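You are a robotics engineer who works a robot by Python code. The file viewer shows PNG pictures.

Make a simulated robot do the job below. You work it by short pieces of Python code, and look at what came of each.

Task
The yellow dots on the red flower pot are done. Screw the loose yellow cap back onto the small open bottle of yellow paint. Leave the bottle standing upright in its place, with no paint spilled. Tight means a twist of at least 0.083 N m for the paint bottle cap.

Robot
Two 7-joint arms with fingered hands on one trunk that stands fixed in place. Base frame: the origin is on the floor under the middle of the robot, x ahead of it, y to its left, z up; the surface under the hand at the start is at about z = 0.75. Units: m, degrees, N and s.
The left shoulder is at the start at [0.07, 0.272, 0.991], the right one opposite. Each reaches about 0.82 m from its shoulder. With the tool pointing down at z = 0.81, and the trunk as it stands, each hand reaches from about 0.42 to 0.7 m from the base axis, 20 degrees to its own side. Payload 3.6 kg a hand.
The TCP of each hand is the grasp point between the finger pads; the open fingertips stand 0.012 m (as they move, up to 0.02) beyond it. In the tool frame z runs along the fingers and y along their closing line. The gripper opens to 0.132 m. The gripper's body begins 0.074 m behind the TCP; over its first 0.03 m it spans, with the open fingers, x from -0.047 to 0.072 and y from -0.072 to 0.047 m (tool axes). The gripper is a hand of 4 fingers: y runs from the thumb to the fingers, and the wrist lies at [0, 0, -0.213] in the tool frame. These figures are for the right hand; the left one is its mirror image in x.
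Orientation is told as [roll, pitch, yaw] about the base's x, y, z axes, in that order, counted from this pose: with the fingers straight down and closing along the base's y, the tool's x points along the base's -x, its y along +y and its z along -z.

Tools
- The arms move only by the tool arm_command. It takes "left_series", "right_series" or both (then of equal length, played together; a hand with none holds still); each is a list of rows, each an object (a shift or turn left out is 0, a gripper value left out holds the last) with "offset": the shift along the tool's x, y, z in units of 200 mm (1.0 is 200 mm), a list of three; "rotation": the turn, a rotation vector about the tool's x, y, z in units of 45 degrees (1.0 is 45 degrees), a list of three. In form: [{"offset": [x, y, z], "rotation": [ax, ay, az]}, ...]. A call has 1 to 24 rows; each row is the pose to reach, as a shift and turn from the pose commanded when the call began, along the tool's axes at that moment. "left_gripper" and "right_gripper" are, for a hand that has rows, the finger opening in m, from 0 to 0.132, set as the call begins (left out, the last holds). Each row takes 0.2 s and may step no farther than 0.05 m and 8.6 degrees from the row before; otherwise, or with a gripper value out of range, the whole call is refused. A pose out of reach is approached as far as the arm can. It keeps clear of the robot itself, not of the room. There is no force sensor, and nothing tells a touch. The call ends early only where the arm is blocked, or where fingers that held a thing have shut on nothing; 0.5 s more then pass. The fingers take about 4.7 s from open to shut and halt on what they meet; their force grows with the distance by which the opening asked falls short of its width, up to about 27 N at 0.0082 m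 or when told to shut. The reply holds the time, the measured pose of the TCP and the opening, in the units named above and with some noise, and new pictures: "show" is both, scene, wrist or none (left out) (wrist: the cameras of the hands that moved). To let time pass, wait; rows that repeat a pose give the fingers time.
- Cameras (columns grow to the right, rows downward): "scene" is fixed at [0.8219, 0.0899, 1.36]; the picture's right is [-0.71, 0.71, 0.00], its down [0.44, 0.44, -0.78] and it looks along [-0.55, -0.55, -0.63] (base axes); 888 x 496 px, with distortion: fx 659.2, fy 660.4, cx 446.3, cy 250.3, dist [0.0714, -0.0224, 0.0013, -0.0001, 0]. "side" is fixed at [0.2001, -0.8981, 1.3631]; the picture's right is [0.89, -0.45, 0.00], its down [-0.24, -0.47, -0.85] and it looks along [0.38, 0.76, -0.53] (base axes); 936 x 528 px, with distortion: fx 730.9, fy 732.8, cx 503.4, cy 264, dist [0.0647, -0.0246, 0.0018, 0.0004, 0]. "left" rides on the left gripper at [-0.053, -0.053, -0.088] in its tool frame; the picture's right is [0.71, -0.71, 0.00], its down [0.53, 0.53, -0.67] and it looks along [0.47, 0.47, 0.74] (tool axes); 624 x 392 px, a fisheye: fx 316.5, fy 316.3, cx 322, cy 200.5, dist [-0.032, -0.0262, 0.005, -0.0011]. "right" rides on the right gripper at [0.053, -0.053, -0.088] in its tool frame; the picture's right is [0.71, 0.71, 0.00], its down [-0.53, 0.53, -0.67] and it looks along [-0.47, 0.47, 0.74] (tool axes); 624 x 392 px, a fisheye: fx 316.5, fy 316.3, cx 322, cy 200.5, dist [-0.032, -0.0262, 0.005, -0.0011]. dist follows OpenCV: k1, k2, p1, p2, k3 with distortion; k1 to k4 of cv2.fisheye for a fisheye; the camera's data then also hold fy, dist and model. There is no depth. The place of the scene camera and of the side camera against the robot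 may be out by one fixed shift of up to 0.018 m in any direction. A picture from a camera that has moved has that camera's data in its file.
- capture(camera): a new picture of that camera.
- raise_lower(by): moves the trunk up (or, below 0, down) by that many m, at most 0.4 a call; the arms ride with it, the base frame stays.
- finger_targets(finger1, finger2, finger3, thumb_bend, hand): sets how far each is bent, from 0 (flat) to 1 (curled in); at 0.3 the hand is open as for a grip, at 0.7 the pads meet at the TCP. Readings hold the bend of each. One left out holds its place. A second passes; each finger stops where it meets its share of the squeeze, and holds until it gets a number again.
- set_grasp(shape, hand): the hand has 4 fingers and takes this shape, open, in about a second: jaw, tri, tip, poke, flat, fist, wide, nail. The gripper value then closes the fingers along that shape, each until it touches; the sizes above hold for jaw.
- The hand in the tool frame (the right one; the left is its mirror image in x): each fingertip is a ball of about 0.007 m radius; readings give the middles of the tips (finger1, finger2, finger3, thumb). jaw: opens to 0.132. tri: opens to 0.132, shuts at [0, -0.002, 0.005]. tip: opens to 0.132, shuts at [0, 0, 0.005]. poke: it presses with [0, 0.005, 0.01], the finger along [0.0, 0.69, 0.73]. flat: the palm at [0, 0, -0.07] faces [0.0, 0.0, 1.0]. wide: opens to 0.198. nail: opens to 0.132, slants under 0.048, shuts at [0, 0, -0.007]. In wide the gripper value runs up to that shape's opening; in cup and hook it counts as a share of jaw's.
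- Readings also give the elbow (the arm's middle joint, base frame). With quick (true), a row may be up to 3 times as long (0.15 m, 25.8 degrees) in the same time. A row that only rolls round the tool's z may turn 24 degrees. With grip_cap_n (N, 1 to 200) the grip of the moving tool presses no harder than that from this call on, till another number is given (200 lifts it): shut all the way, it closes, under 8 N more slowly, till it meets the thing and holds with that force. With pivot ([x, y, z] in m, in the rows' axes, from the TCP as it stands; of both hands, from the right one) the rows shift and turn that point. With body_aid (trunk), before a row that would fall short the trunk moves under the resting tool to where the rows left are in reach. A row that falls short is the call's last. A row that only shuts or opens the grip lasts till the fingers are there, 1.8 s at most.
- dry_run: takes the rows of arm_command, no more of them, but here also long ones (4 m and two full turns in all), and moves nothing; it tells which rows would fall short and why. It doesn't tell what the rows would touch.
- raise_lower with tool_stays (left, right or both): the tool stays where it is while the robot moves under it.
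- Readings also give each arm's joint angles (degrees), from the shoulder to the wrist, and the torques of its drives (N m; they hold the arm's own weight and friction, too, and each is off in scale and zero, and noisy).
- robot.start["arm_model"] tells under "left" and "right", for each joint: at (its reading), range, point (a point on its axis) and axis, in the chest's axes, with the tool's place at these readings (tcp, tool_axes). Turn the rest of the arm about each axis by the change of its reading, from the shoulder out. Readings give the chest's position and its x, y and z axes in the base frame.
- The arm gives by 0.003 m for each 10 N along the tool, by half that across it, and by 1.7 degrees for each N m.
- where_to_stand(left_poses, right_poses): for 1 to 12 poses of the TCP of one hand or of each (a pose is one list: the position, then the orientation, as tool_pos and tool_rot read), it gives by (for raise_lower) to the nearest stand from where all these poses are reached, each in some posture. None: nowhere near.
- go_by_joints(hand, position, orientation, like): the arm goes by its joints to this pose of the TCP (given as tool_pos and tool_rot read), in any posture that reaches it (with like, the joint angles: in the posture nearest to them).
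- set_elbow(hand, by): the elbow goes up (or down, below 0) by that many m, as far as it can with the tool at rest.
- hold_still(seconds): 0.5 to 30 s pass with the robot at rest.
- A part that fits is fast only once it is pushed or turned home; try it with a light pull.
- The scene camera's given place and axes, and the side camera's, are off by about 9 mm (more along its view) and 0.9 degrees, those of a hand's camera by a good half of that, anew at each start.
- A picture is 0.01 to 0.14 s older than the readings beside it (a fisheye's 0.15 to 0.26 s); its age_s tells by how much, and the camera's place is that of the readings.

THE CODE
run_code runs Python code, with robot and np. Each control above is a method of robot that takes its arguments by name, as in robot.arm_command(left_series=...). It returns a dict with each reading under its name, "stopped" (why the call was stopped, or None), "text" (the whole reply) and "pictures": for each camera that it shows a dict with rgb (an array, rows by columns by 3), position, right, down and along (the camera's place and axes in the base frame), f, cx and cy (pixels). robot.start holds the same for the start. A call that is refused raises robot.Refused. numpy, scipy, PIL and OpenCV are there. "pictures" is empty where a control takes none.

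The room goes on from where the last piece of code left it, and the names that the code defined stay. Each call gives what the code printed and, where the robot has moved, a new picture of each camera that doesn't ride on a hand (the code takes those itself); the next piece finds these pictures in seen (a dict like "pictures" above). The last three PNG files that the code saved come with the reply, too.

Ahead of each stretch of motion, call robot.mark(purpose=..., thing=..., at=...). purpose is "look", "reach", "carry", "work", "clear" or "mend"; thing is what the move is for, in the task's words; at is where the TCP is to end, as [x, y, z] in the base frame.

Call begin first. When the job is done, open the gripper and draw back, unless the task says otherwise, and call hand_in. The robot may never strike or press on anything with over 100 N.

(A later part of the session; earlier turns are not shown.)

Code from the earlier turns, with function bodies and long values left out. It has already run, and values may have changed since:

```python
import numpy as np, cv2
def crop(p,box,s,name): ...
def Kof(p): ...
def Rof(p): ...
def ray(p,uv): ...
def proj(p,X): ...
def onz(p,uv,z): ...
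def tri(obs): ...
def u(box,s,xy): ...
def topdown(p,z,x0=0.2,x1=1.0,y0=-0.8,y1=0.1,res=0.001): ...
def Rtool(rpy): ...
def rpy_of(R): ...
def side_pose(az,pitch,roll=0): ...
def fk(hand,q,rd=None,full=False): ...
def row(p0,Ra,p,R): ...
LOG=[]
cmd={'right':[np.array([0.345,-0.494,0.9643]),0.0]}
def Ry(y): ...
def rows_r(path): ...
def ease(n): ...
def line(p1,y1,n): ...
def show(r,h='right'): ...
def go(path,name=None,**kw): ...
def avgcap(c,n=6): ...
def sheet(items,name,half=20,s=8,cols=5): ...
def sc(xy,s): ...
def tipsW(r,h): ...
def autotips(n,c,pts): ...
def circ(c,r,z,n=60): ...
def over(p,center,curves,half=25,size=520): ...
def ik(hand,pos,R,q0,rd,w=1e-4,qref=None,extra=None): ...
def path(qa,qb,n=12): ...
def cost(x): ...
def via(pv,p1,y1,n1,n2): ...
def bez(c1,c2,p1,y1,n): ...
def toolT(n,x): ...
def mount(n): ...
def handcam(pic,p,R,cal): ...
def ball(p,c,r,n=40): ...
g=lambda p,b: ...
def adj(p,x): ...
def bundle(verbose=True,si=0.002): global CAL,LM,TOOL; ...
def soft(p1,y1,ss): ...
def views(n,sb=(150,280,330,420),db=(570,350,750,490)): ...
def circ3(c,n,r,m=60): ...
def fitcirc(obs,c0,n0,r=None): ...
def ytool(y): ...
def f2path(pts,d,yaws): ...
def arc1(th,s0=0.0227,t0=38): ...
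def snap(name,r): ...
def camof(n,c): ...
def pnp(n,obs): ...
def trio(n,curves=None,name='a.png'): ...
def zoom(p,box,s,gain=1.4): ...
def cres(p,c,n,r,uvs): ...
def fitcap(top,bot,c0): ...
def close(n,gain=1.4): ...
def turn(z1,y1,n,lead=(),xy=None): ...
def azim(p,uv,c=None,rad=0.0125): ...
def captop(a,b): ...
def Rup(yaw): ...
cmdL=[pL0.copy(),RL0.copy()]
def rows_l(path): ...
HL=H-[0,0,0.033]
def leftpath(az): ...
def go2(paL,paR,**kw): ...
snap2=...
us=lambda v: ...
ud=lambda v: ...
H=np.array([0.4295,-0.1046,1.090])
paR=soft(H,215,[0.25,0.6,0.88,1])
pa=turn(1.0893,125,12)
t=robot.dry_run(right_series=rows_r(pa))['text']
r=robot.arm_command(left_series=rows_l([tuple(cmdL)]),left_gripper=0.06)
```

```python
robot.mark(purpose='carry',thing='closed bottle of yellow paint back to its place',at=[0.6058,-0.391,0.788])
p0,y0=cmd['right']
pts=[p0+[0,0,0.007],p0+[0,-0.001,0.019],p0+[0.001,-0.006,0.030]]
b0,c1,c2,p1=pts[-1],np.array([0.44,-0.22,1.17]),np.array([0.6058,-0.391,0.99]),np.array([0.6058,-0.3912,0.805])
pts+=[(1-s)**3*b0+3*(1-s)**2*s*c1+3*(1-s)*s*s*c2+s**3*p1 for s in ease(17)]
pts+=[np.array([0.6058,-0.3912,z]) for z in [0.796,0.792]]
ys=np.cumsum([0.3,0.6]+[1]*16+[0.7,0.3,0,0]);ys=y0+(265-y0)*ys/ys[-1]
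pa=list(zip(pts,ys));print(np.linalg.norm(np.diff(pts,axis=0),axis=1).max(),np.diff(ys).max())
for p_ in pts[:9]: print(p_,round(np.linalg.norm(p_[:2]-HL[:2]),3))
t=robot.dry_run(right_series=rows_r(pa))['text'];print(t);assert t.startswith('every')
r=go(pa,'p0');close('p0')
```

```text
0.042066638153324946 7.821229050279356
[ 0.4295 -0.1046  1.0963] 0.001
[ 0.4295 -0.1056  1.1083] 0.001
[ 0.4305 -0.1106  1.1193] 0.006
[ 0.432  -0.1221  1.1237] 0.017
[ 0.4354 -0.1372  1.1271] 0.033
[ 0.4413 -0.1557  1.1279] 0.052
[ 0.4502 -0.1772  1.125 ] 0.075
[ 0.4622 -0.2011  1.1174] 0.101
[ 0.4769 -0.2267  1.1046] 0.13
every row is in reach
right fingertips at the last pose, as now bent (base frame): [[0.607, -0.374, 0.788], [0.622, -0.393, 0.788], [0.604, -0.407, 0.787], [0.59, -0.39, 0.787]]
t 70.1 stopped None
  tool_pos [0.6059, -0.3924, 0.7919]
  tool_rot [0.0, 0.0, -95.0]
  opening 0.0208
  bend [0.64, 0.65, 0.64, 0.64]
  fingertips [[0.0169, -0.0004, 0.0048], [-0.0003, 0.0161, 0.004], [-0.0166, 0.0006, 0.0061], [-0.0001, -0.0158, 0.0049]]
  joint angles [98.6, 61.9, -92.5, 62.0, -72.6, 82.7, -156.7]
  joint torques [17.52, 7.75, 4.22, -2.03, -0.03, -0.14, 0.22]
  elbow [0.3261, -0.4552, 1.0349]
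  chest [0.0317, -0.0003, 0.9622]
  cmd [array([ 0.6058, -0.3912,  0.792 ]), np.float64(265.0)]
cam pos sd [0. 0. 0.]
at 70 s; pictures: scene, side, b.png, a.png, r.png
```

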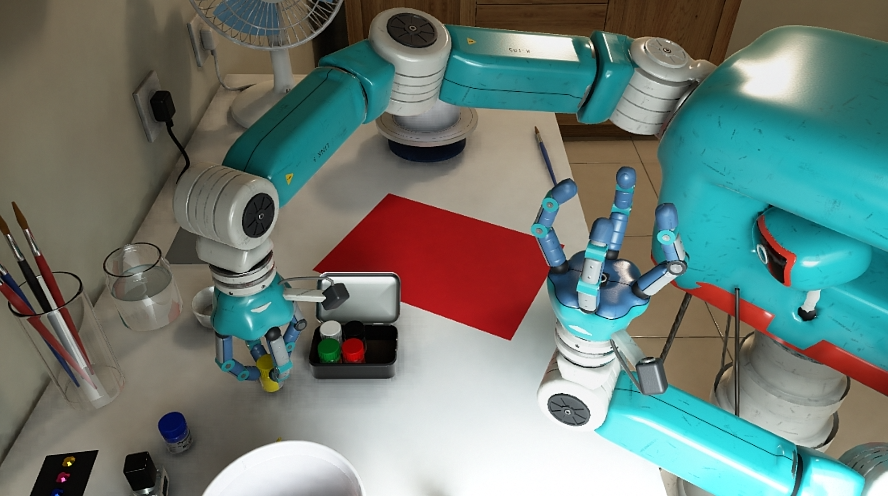

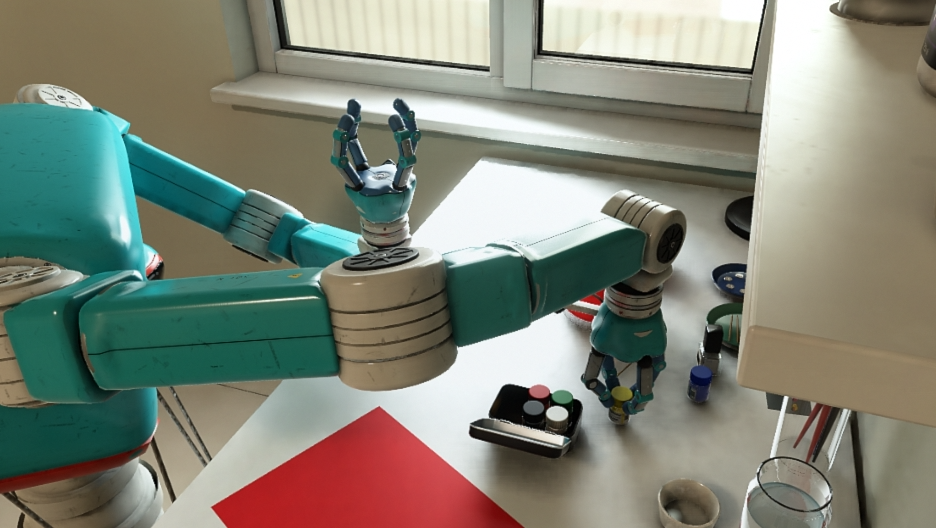

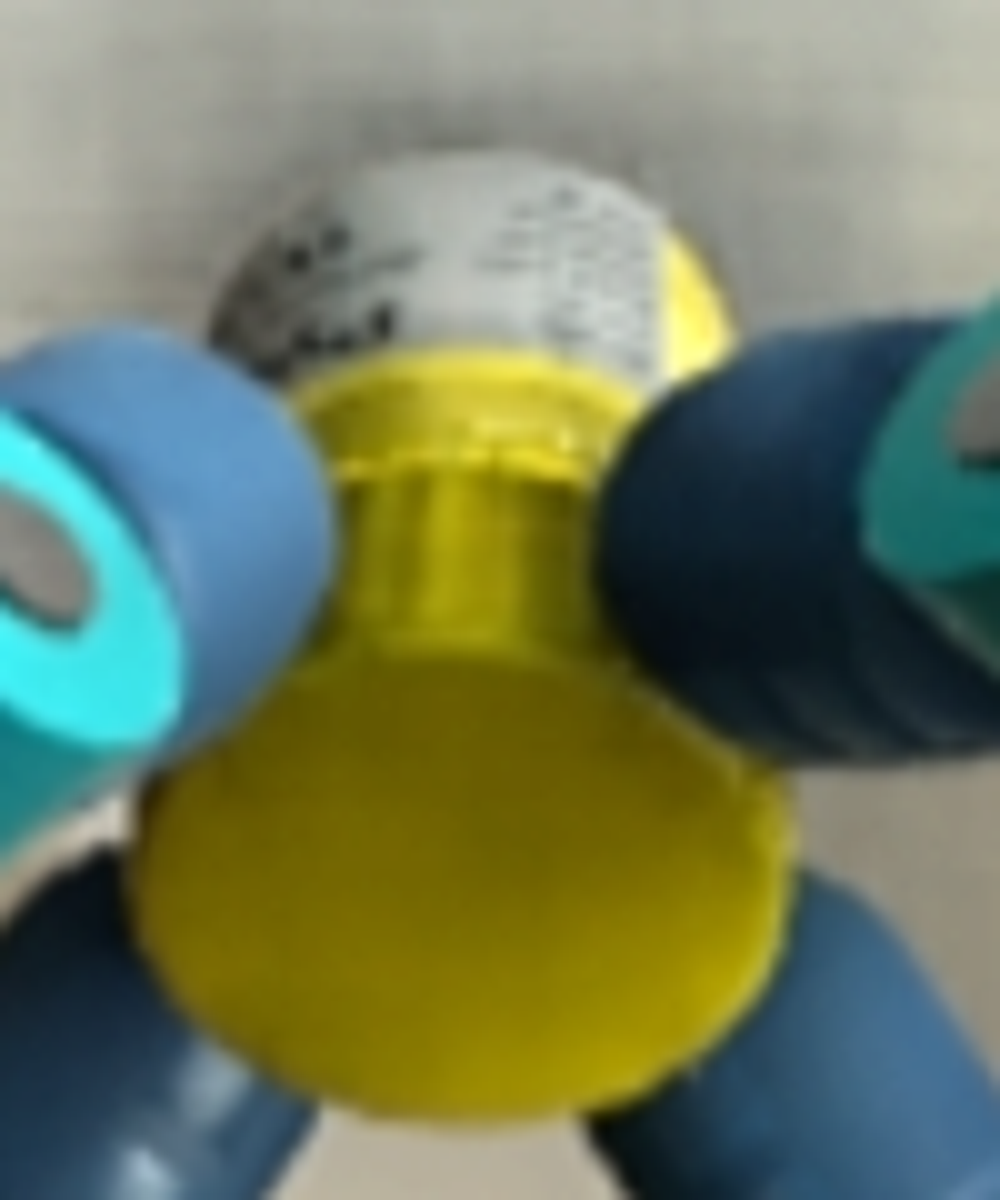

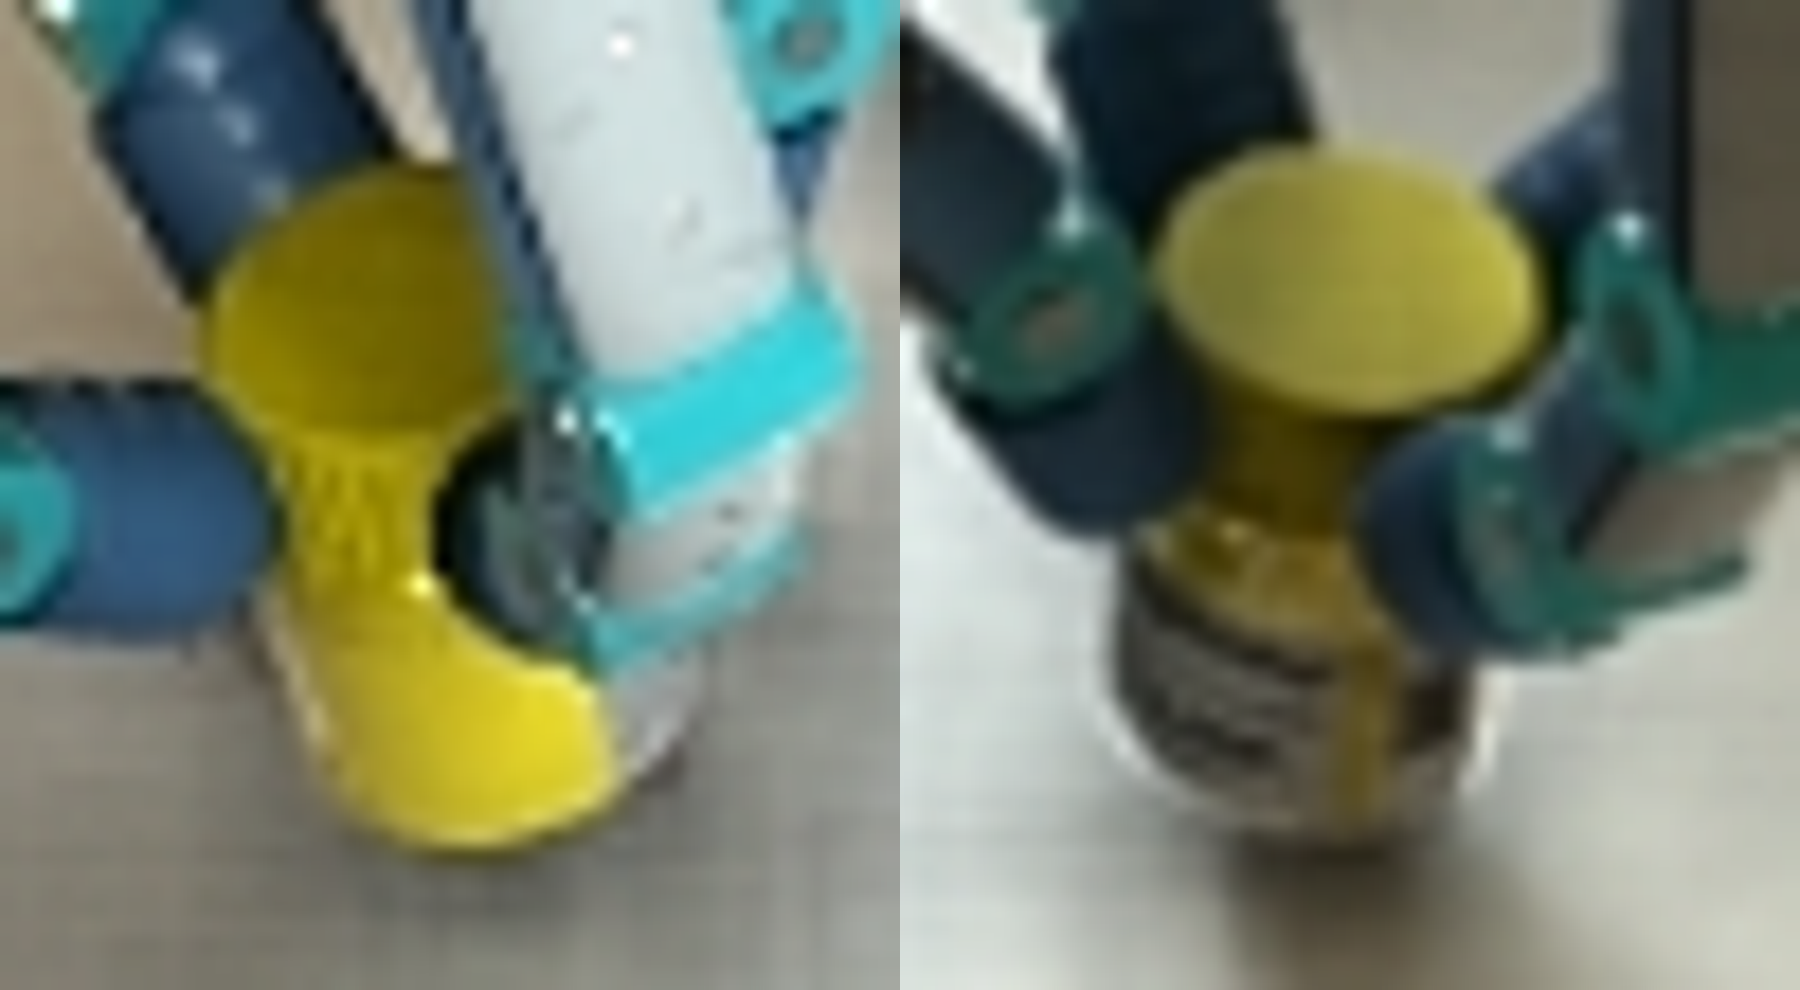

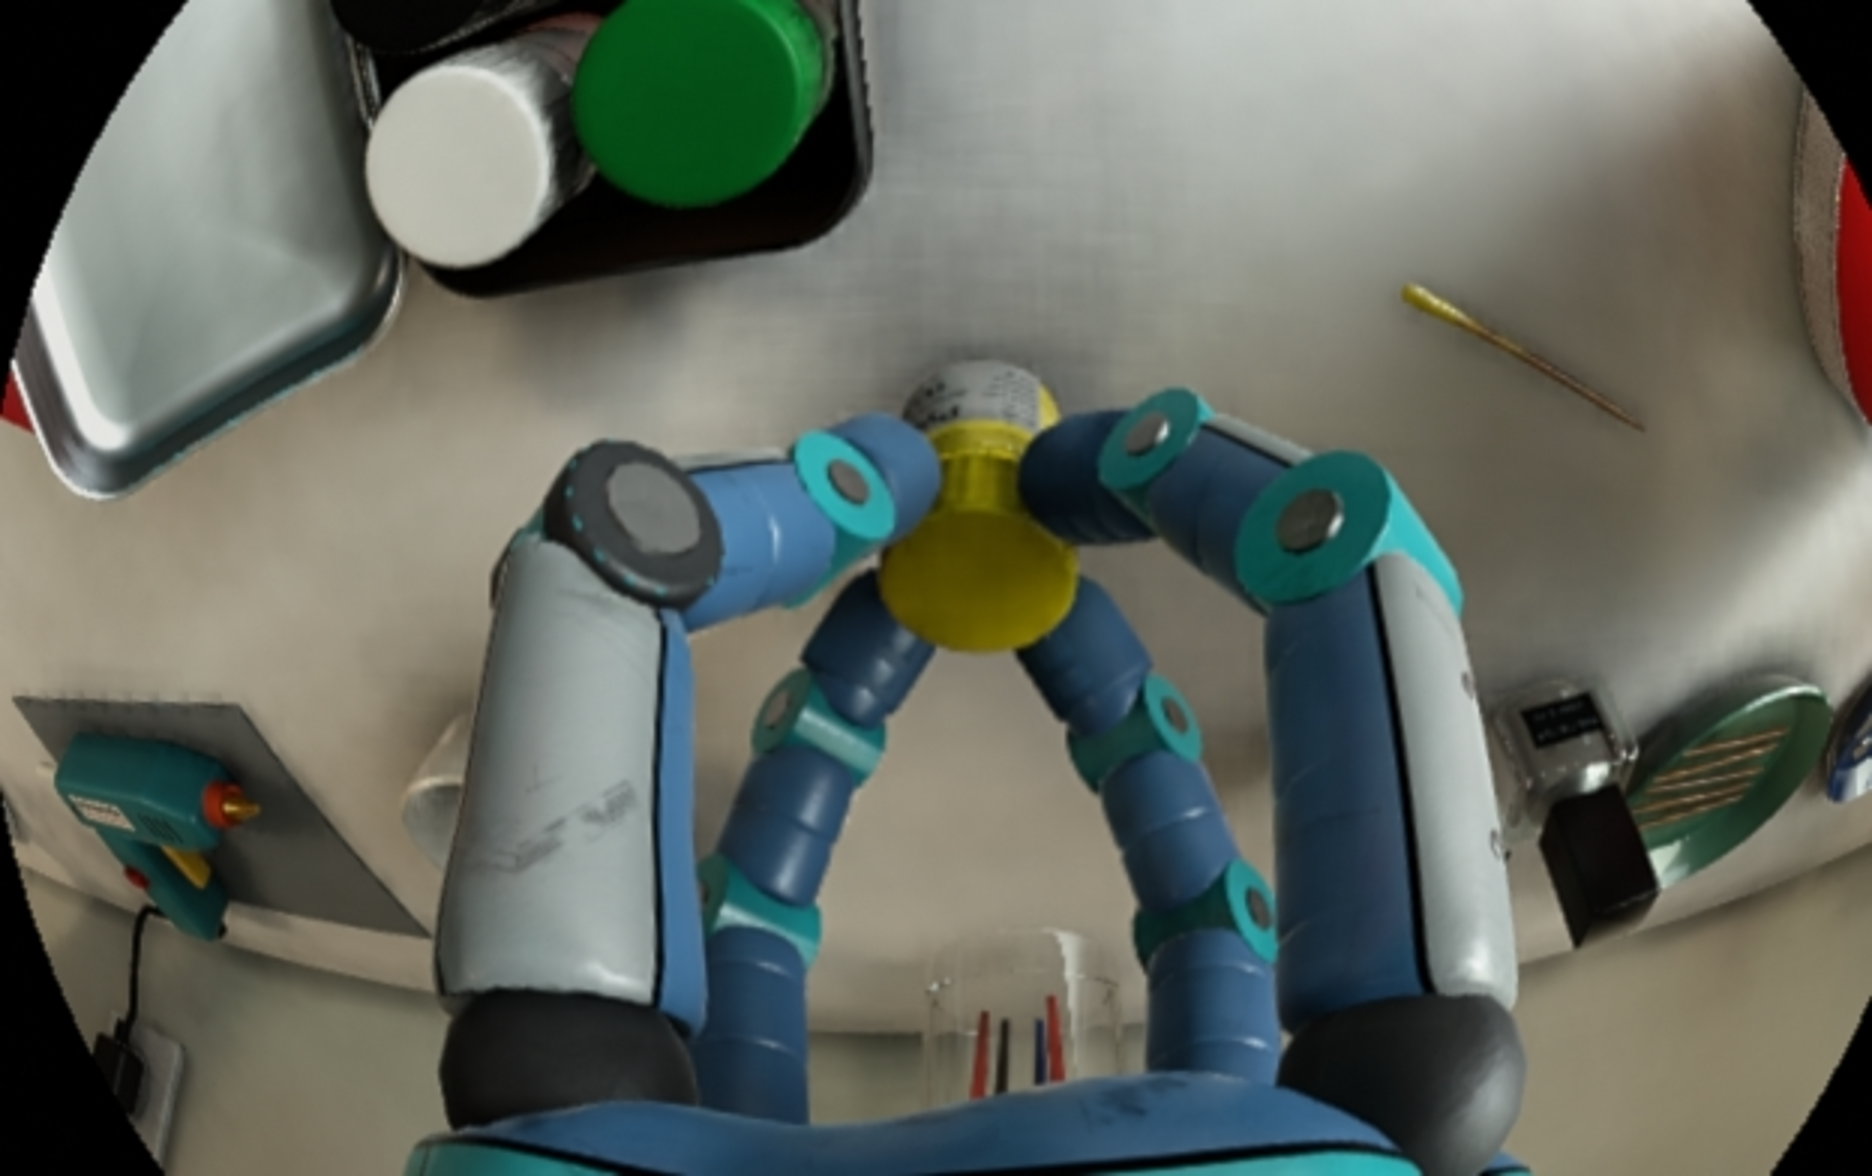

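```python
r=go([(np.array([0.6058,-0.3912,z]),265) for z in [0.7898,0.7882,0.7875]])
robot.mark(purpose='clear',thing='closed bottle of yellow paint',at=[0.54,-0.40,0.92])
r=go([(np.array([0.6058,-0.3912,0.7875]),265)],'p1',right_gripper=0.05);close('p1')
```

```text
t 71.2 stopped None
  tool_pos [0.6047, -0.3916, 0.7882]
  tool_rot [0.0, -0.1, -95.0]
  opening 0.0211
  bend [0.64, 0.64, 0.64, 0.64]
  fingertips [[0.0169, -0.0004, 0.0048], [-0.0003, 0.0161, 0.004], [-0.0166, 0.0006, 0.0061], [-0.0001, -0.0158, 0.0049]]
  joint angles [98.2, 61.9, -92.5, 62.2, -72.7, 82.3, -156.6]
  joint torques [17.05, 5.75, 4.03, -2.36, 0.08, -0.07, 0.17]
  elbow [0.3214, -0.4555, 1.0323]
  chest [0.0316, -0.0002, 0.9622]
  cmd [array([ 0.6058, -0.3912,  0.7875]), 265]
t 72.5 stopped None
  tool_pos [0.6071, -0.3908, 0.7873]
  tool_rot [0.0, -0.1, -95.0]
  opening 0.0508
  bend [0.55, 0.56, 0.55, 0.55]
  fingertips [[0.0306, 0.0002, 0.0042], [0.0001, 0.031, 0.0049], [-0.0326, -0.0001, 0.0049], [0.0001, -0.0309, 0.0041]]
  joint angles [98.1, 61.9, -92.5, 62.2, -72.7, 82.2, -156.6]
  joint torques [17.87, 7.57, 4.32, -2.34, 0.02, -0.1, 0.14]
  elbow [0.3214, -0.4555, 1.0323]
  chest [0.0317, -0.0003, 0.9621]
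  cmd [array([ 0.6058, -0.3912,  0.7875]), 265]
cam pos sd [0. 0. 0.]
at 72 s; pictures: scene, side, b.png, a.png, r.png
```

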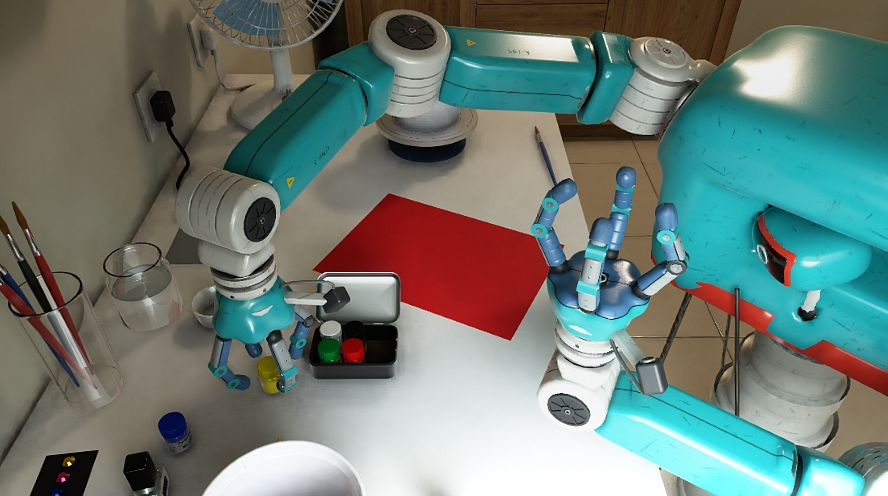

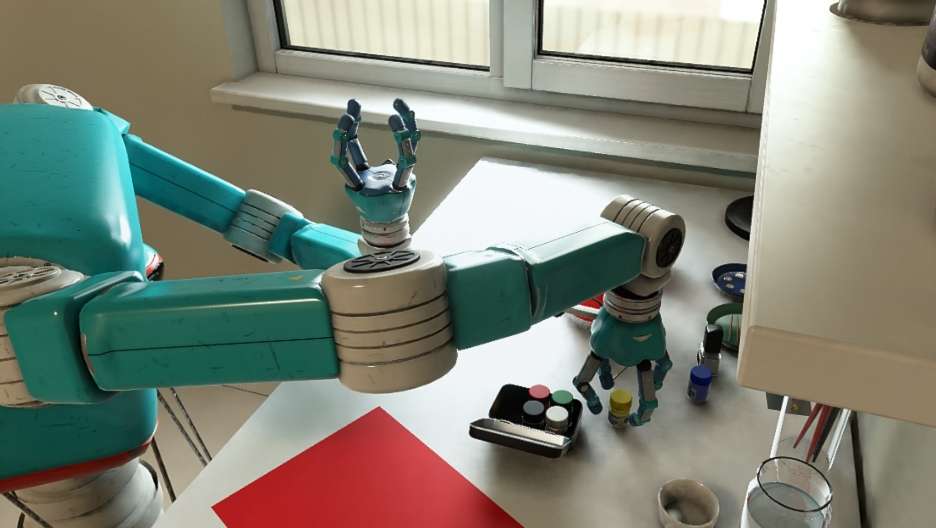

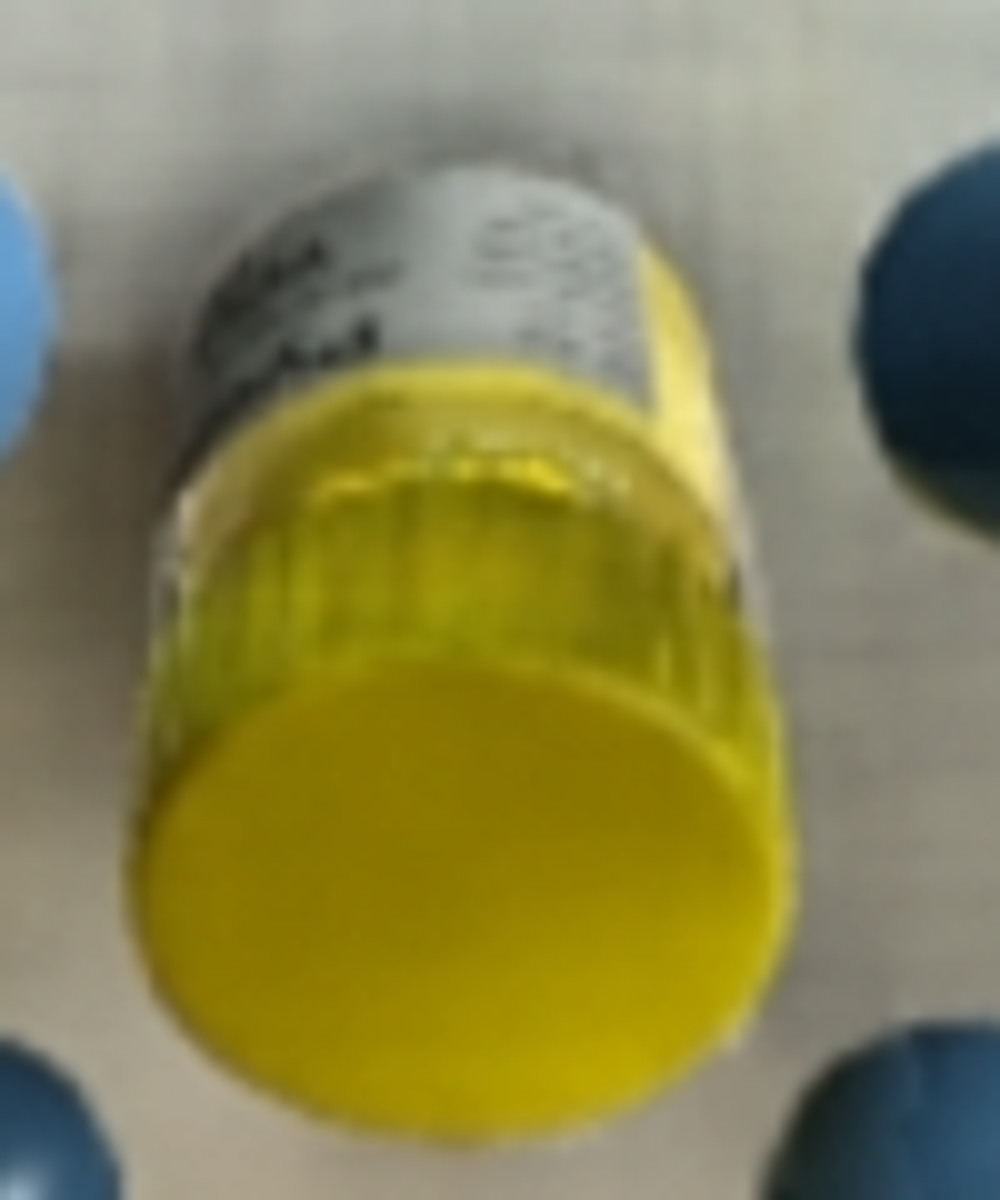

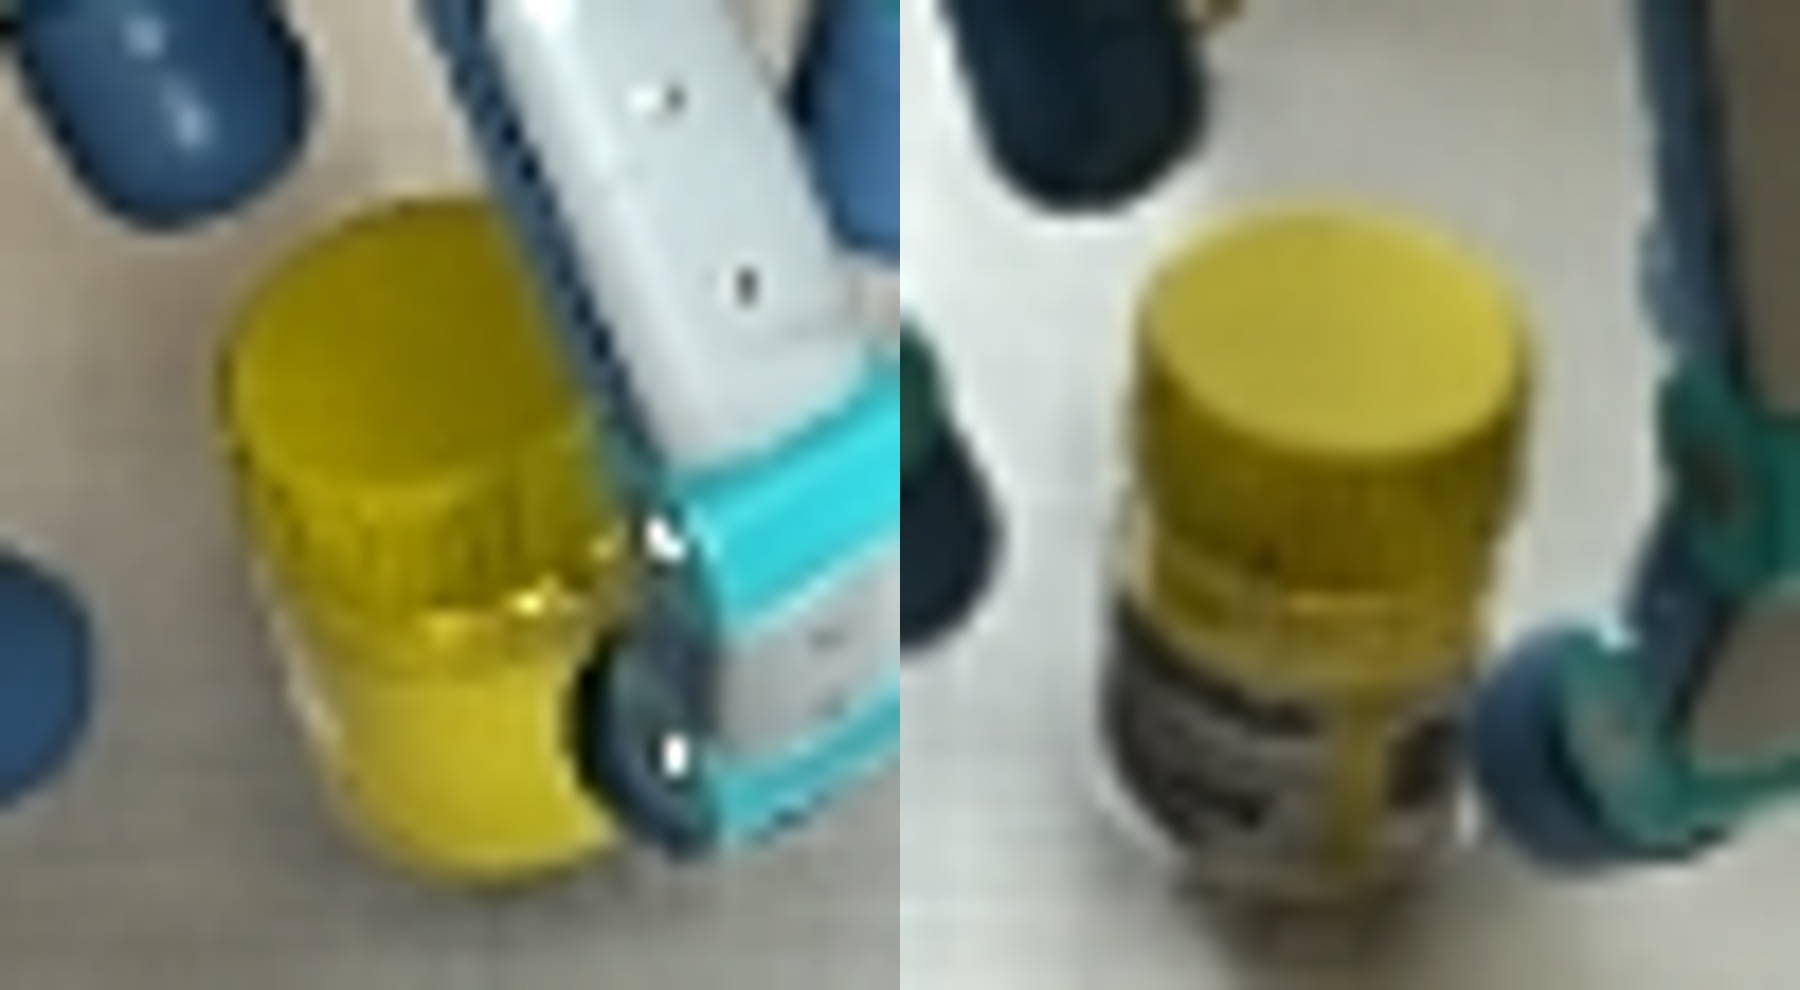

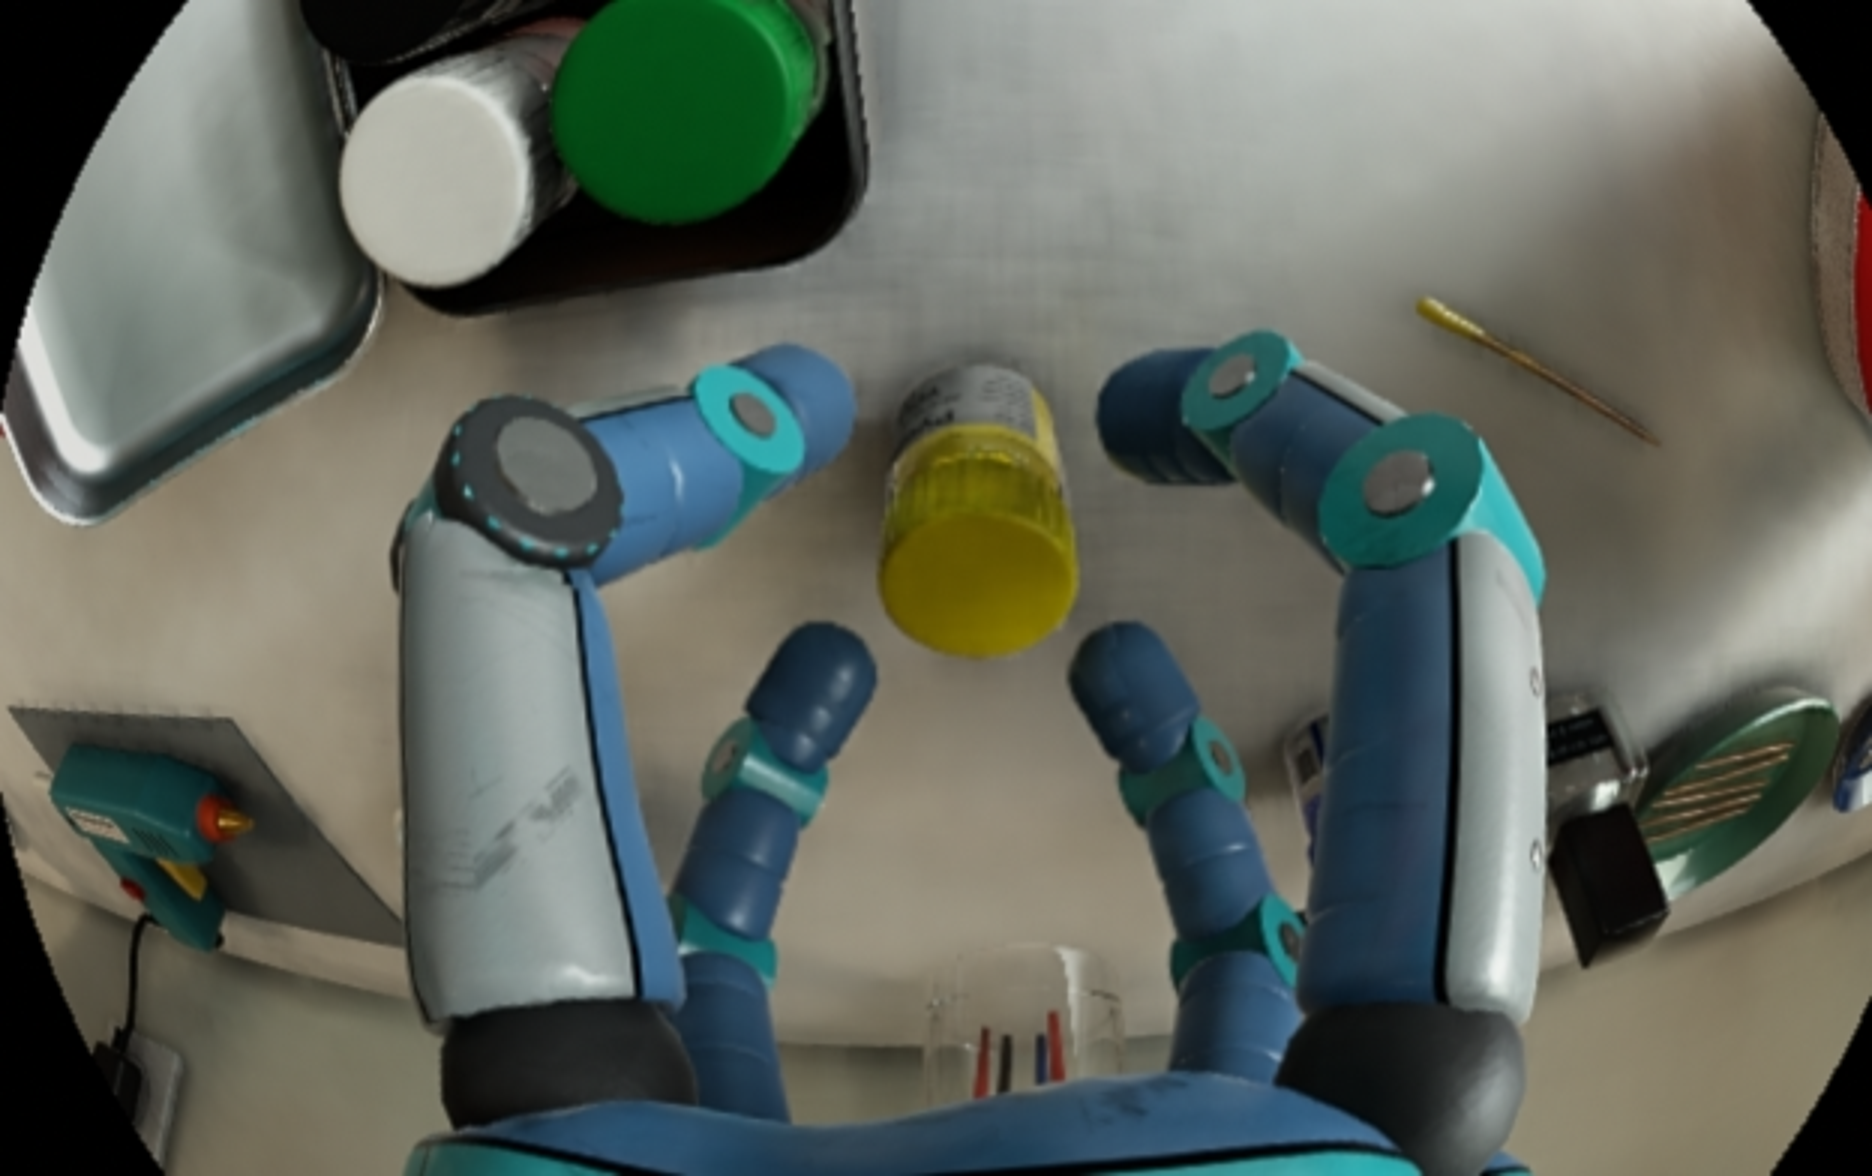

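```python
print(cmd['right'])
pa=bez([0.6058,-0.3912,0.86],[0.59,-0.395,0.90],[0.54,-0.40,0.92],265,7)
print(pa)
print(robot.dry_run(right_series=rows_r(pa))['text'])
```

```text
[array([ 0.6058, -0.3912,  0.7875]), 265]
[(array([ 0.6053, -0.3913,  0.8081]), np.float64(265.0)), (array([ 0.6028, -0.3918,  0.8346]), np.float64(265.0)), (array([ 0.5965, -0.3929,  0.8613]), np.float64(265.0)), (array([ 0.5856, -0.3946,  0.8843]), np.float64(265.0)), (array([ 0.5706, -0.3966,  0.9018]), np.float64(265.0)), (array([ 0.5539, -0.3986,  0.9135]), np.float64(265.0)), (array([ 0.54, -0.4 ,  0.92]), np.float64(265.0))]
every row is in reach
right fingertips at the last pose, as now bent (base frame): [[0.543, -0.369, 0.915], [0.571, -0.403, 0.915], [0.537, -0.432, 0.915], [0.509, -0.397, 0.915]]
at 72 s; pictures: scene, side
```

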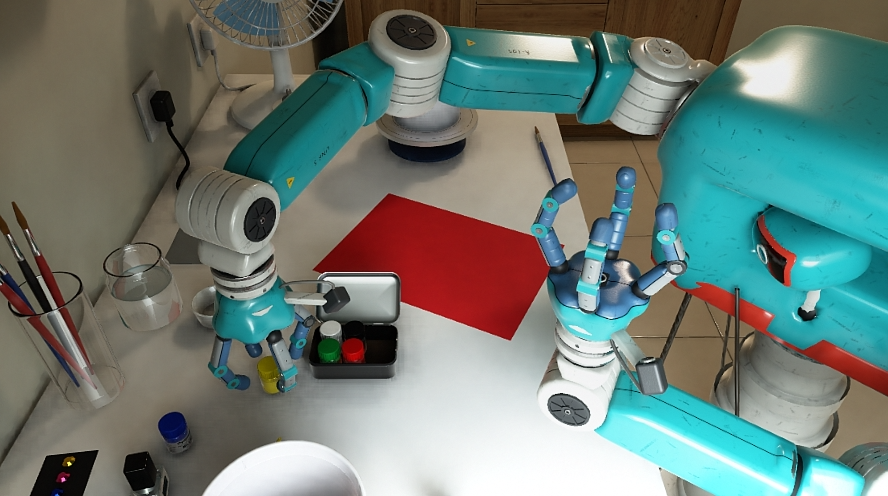

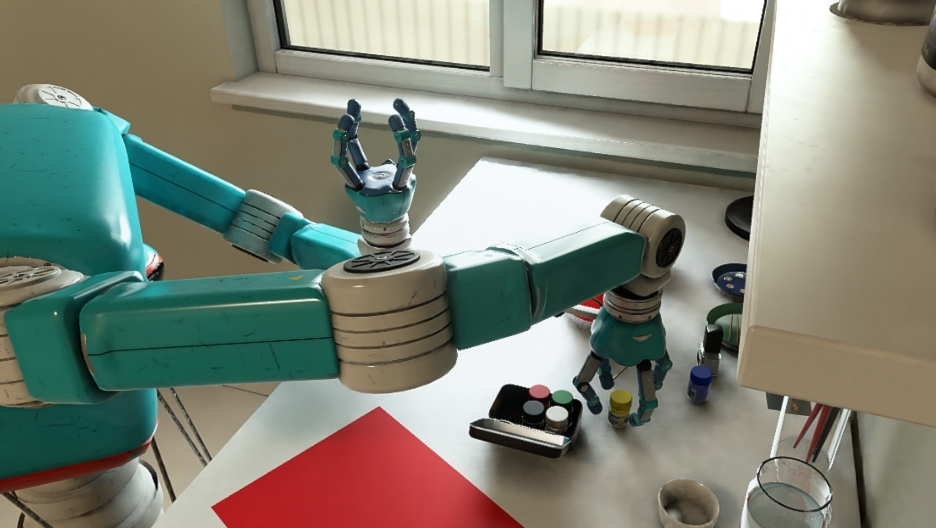

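```python
robot.mark(purpose='clear', thing='bottle of yellow paint', at=[0.54,-0.40,0.92])
r=go(pa)
print(r['text'])
try:
    close('final')
except Exception as e:
    print('close err',e)
```

```text
t 74.3 stopped None
  tool_pos [0.5421, -0.4006, 0.92]
  tool_rot [0.0, -0.1, -95.0]
  opening 0.0511
  bend [0.55, 0.55, 0.55, 0.55]
  fingertips [[0.0306, 0.0002, 0.0042], [0.0001, 0.031, 0.0049], [-0.0326, -0.0001, 0.0049], [0.0002, -0.0319, 0.0049]]
  joint angles [112.5, 75.4, -91.2, 76.8, -69.3, 95.7, -151.0]
  joint torques [14.69, 2.25, 4.67, -2.54, 0.14, -0.03, 0.12]
  elbow [0.2676, -0.4917, 1.0965]
  chest [0.0327, -0.0, 0.9591]
  cmd [array([ 0.54, -0.4 ,  0.92]), np.float64(265.0)]
t: 74.3
left_tool_pos: [0.4286, -0.1059, 1.0572]
left_tool_rot: [179.9, 0.1, 20.0]
left_opening: 0.0602
left_shape: jaw
left_bend: [0.52, 0.52, 0.52, 0.52]
left_fingertips: [[-0.0357, -0.0004, 0.0053], [-0.0003, 0.0361, 0.0047], [0.0361, 0.0007, 0.0042], [0.0, -0.037, 0.0054]]
left_joint angles: [69.4, -7.8, -50.3, 64.6, -135.9, -78.7, -0.6]
left_joint torques: [13.53, -1.8, 3.4, 5.1, -0.13, 0.03, -0.09]
left_elbow: [0.3124, 0.1581, 0.8136]
right_tool_pos: [0.5421, -0.4006, 0.92]
right_tool_rot: [0.0, -0.1, -95.0]
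right_opening: 0.0511
right_shape: jaw
right_bend: [0.55, 0.55, 0.55, 0.55]
right_fingertips: [[0.0306, 0.0002, 0.0042], [0.0001, 0.031, 0.0049], [-0.0326, -0.0001, 0.0049], [0.0002, -0.0319, 0.0049]]
right_joint angles: [112.5, 75.4, -91.2, 76.8, -69.3, 95.7, -151.0]
right_joint torques: [14.69, 2.25, 4.67, -2.54, 0.14, -0.03, 0.12]
right_elbow: [0.2676, -0.4917, 1.0965]
right joints allow a turn about the tool's z of: [330.0, -20.0]
trunk travel left (down, up): [-0.239, 0.436]
chest position: [0.0327, -0.0, 0.9591]
chest axes: [[0.9886, 0.0, -0.1506], [0.0, 1.0, 0.0], [0.1506, 0.0, 0.9886]]
cam pos sd [0. 0. 0.]
at 74 s; pictures: scene, side, b.png, a.png, r.png
```

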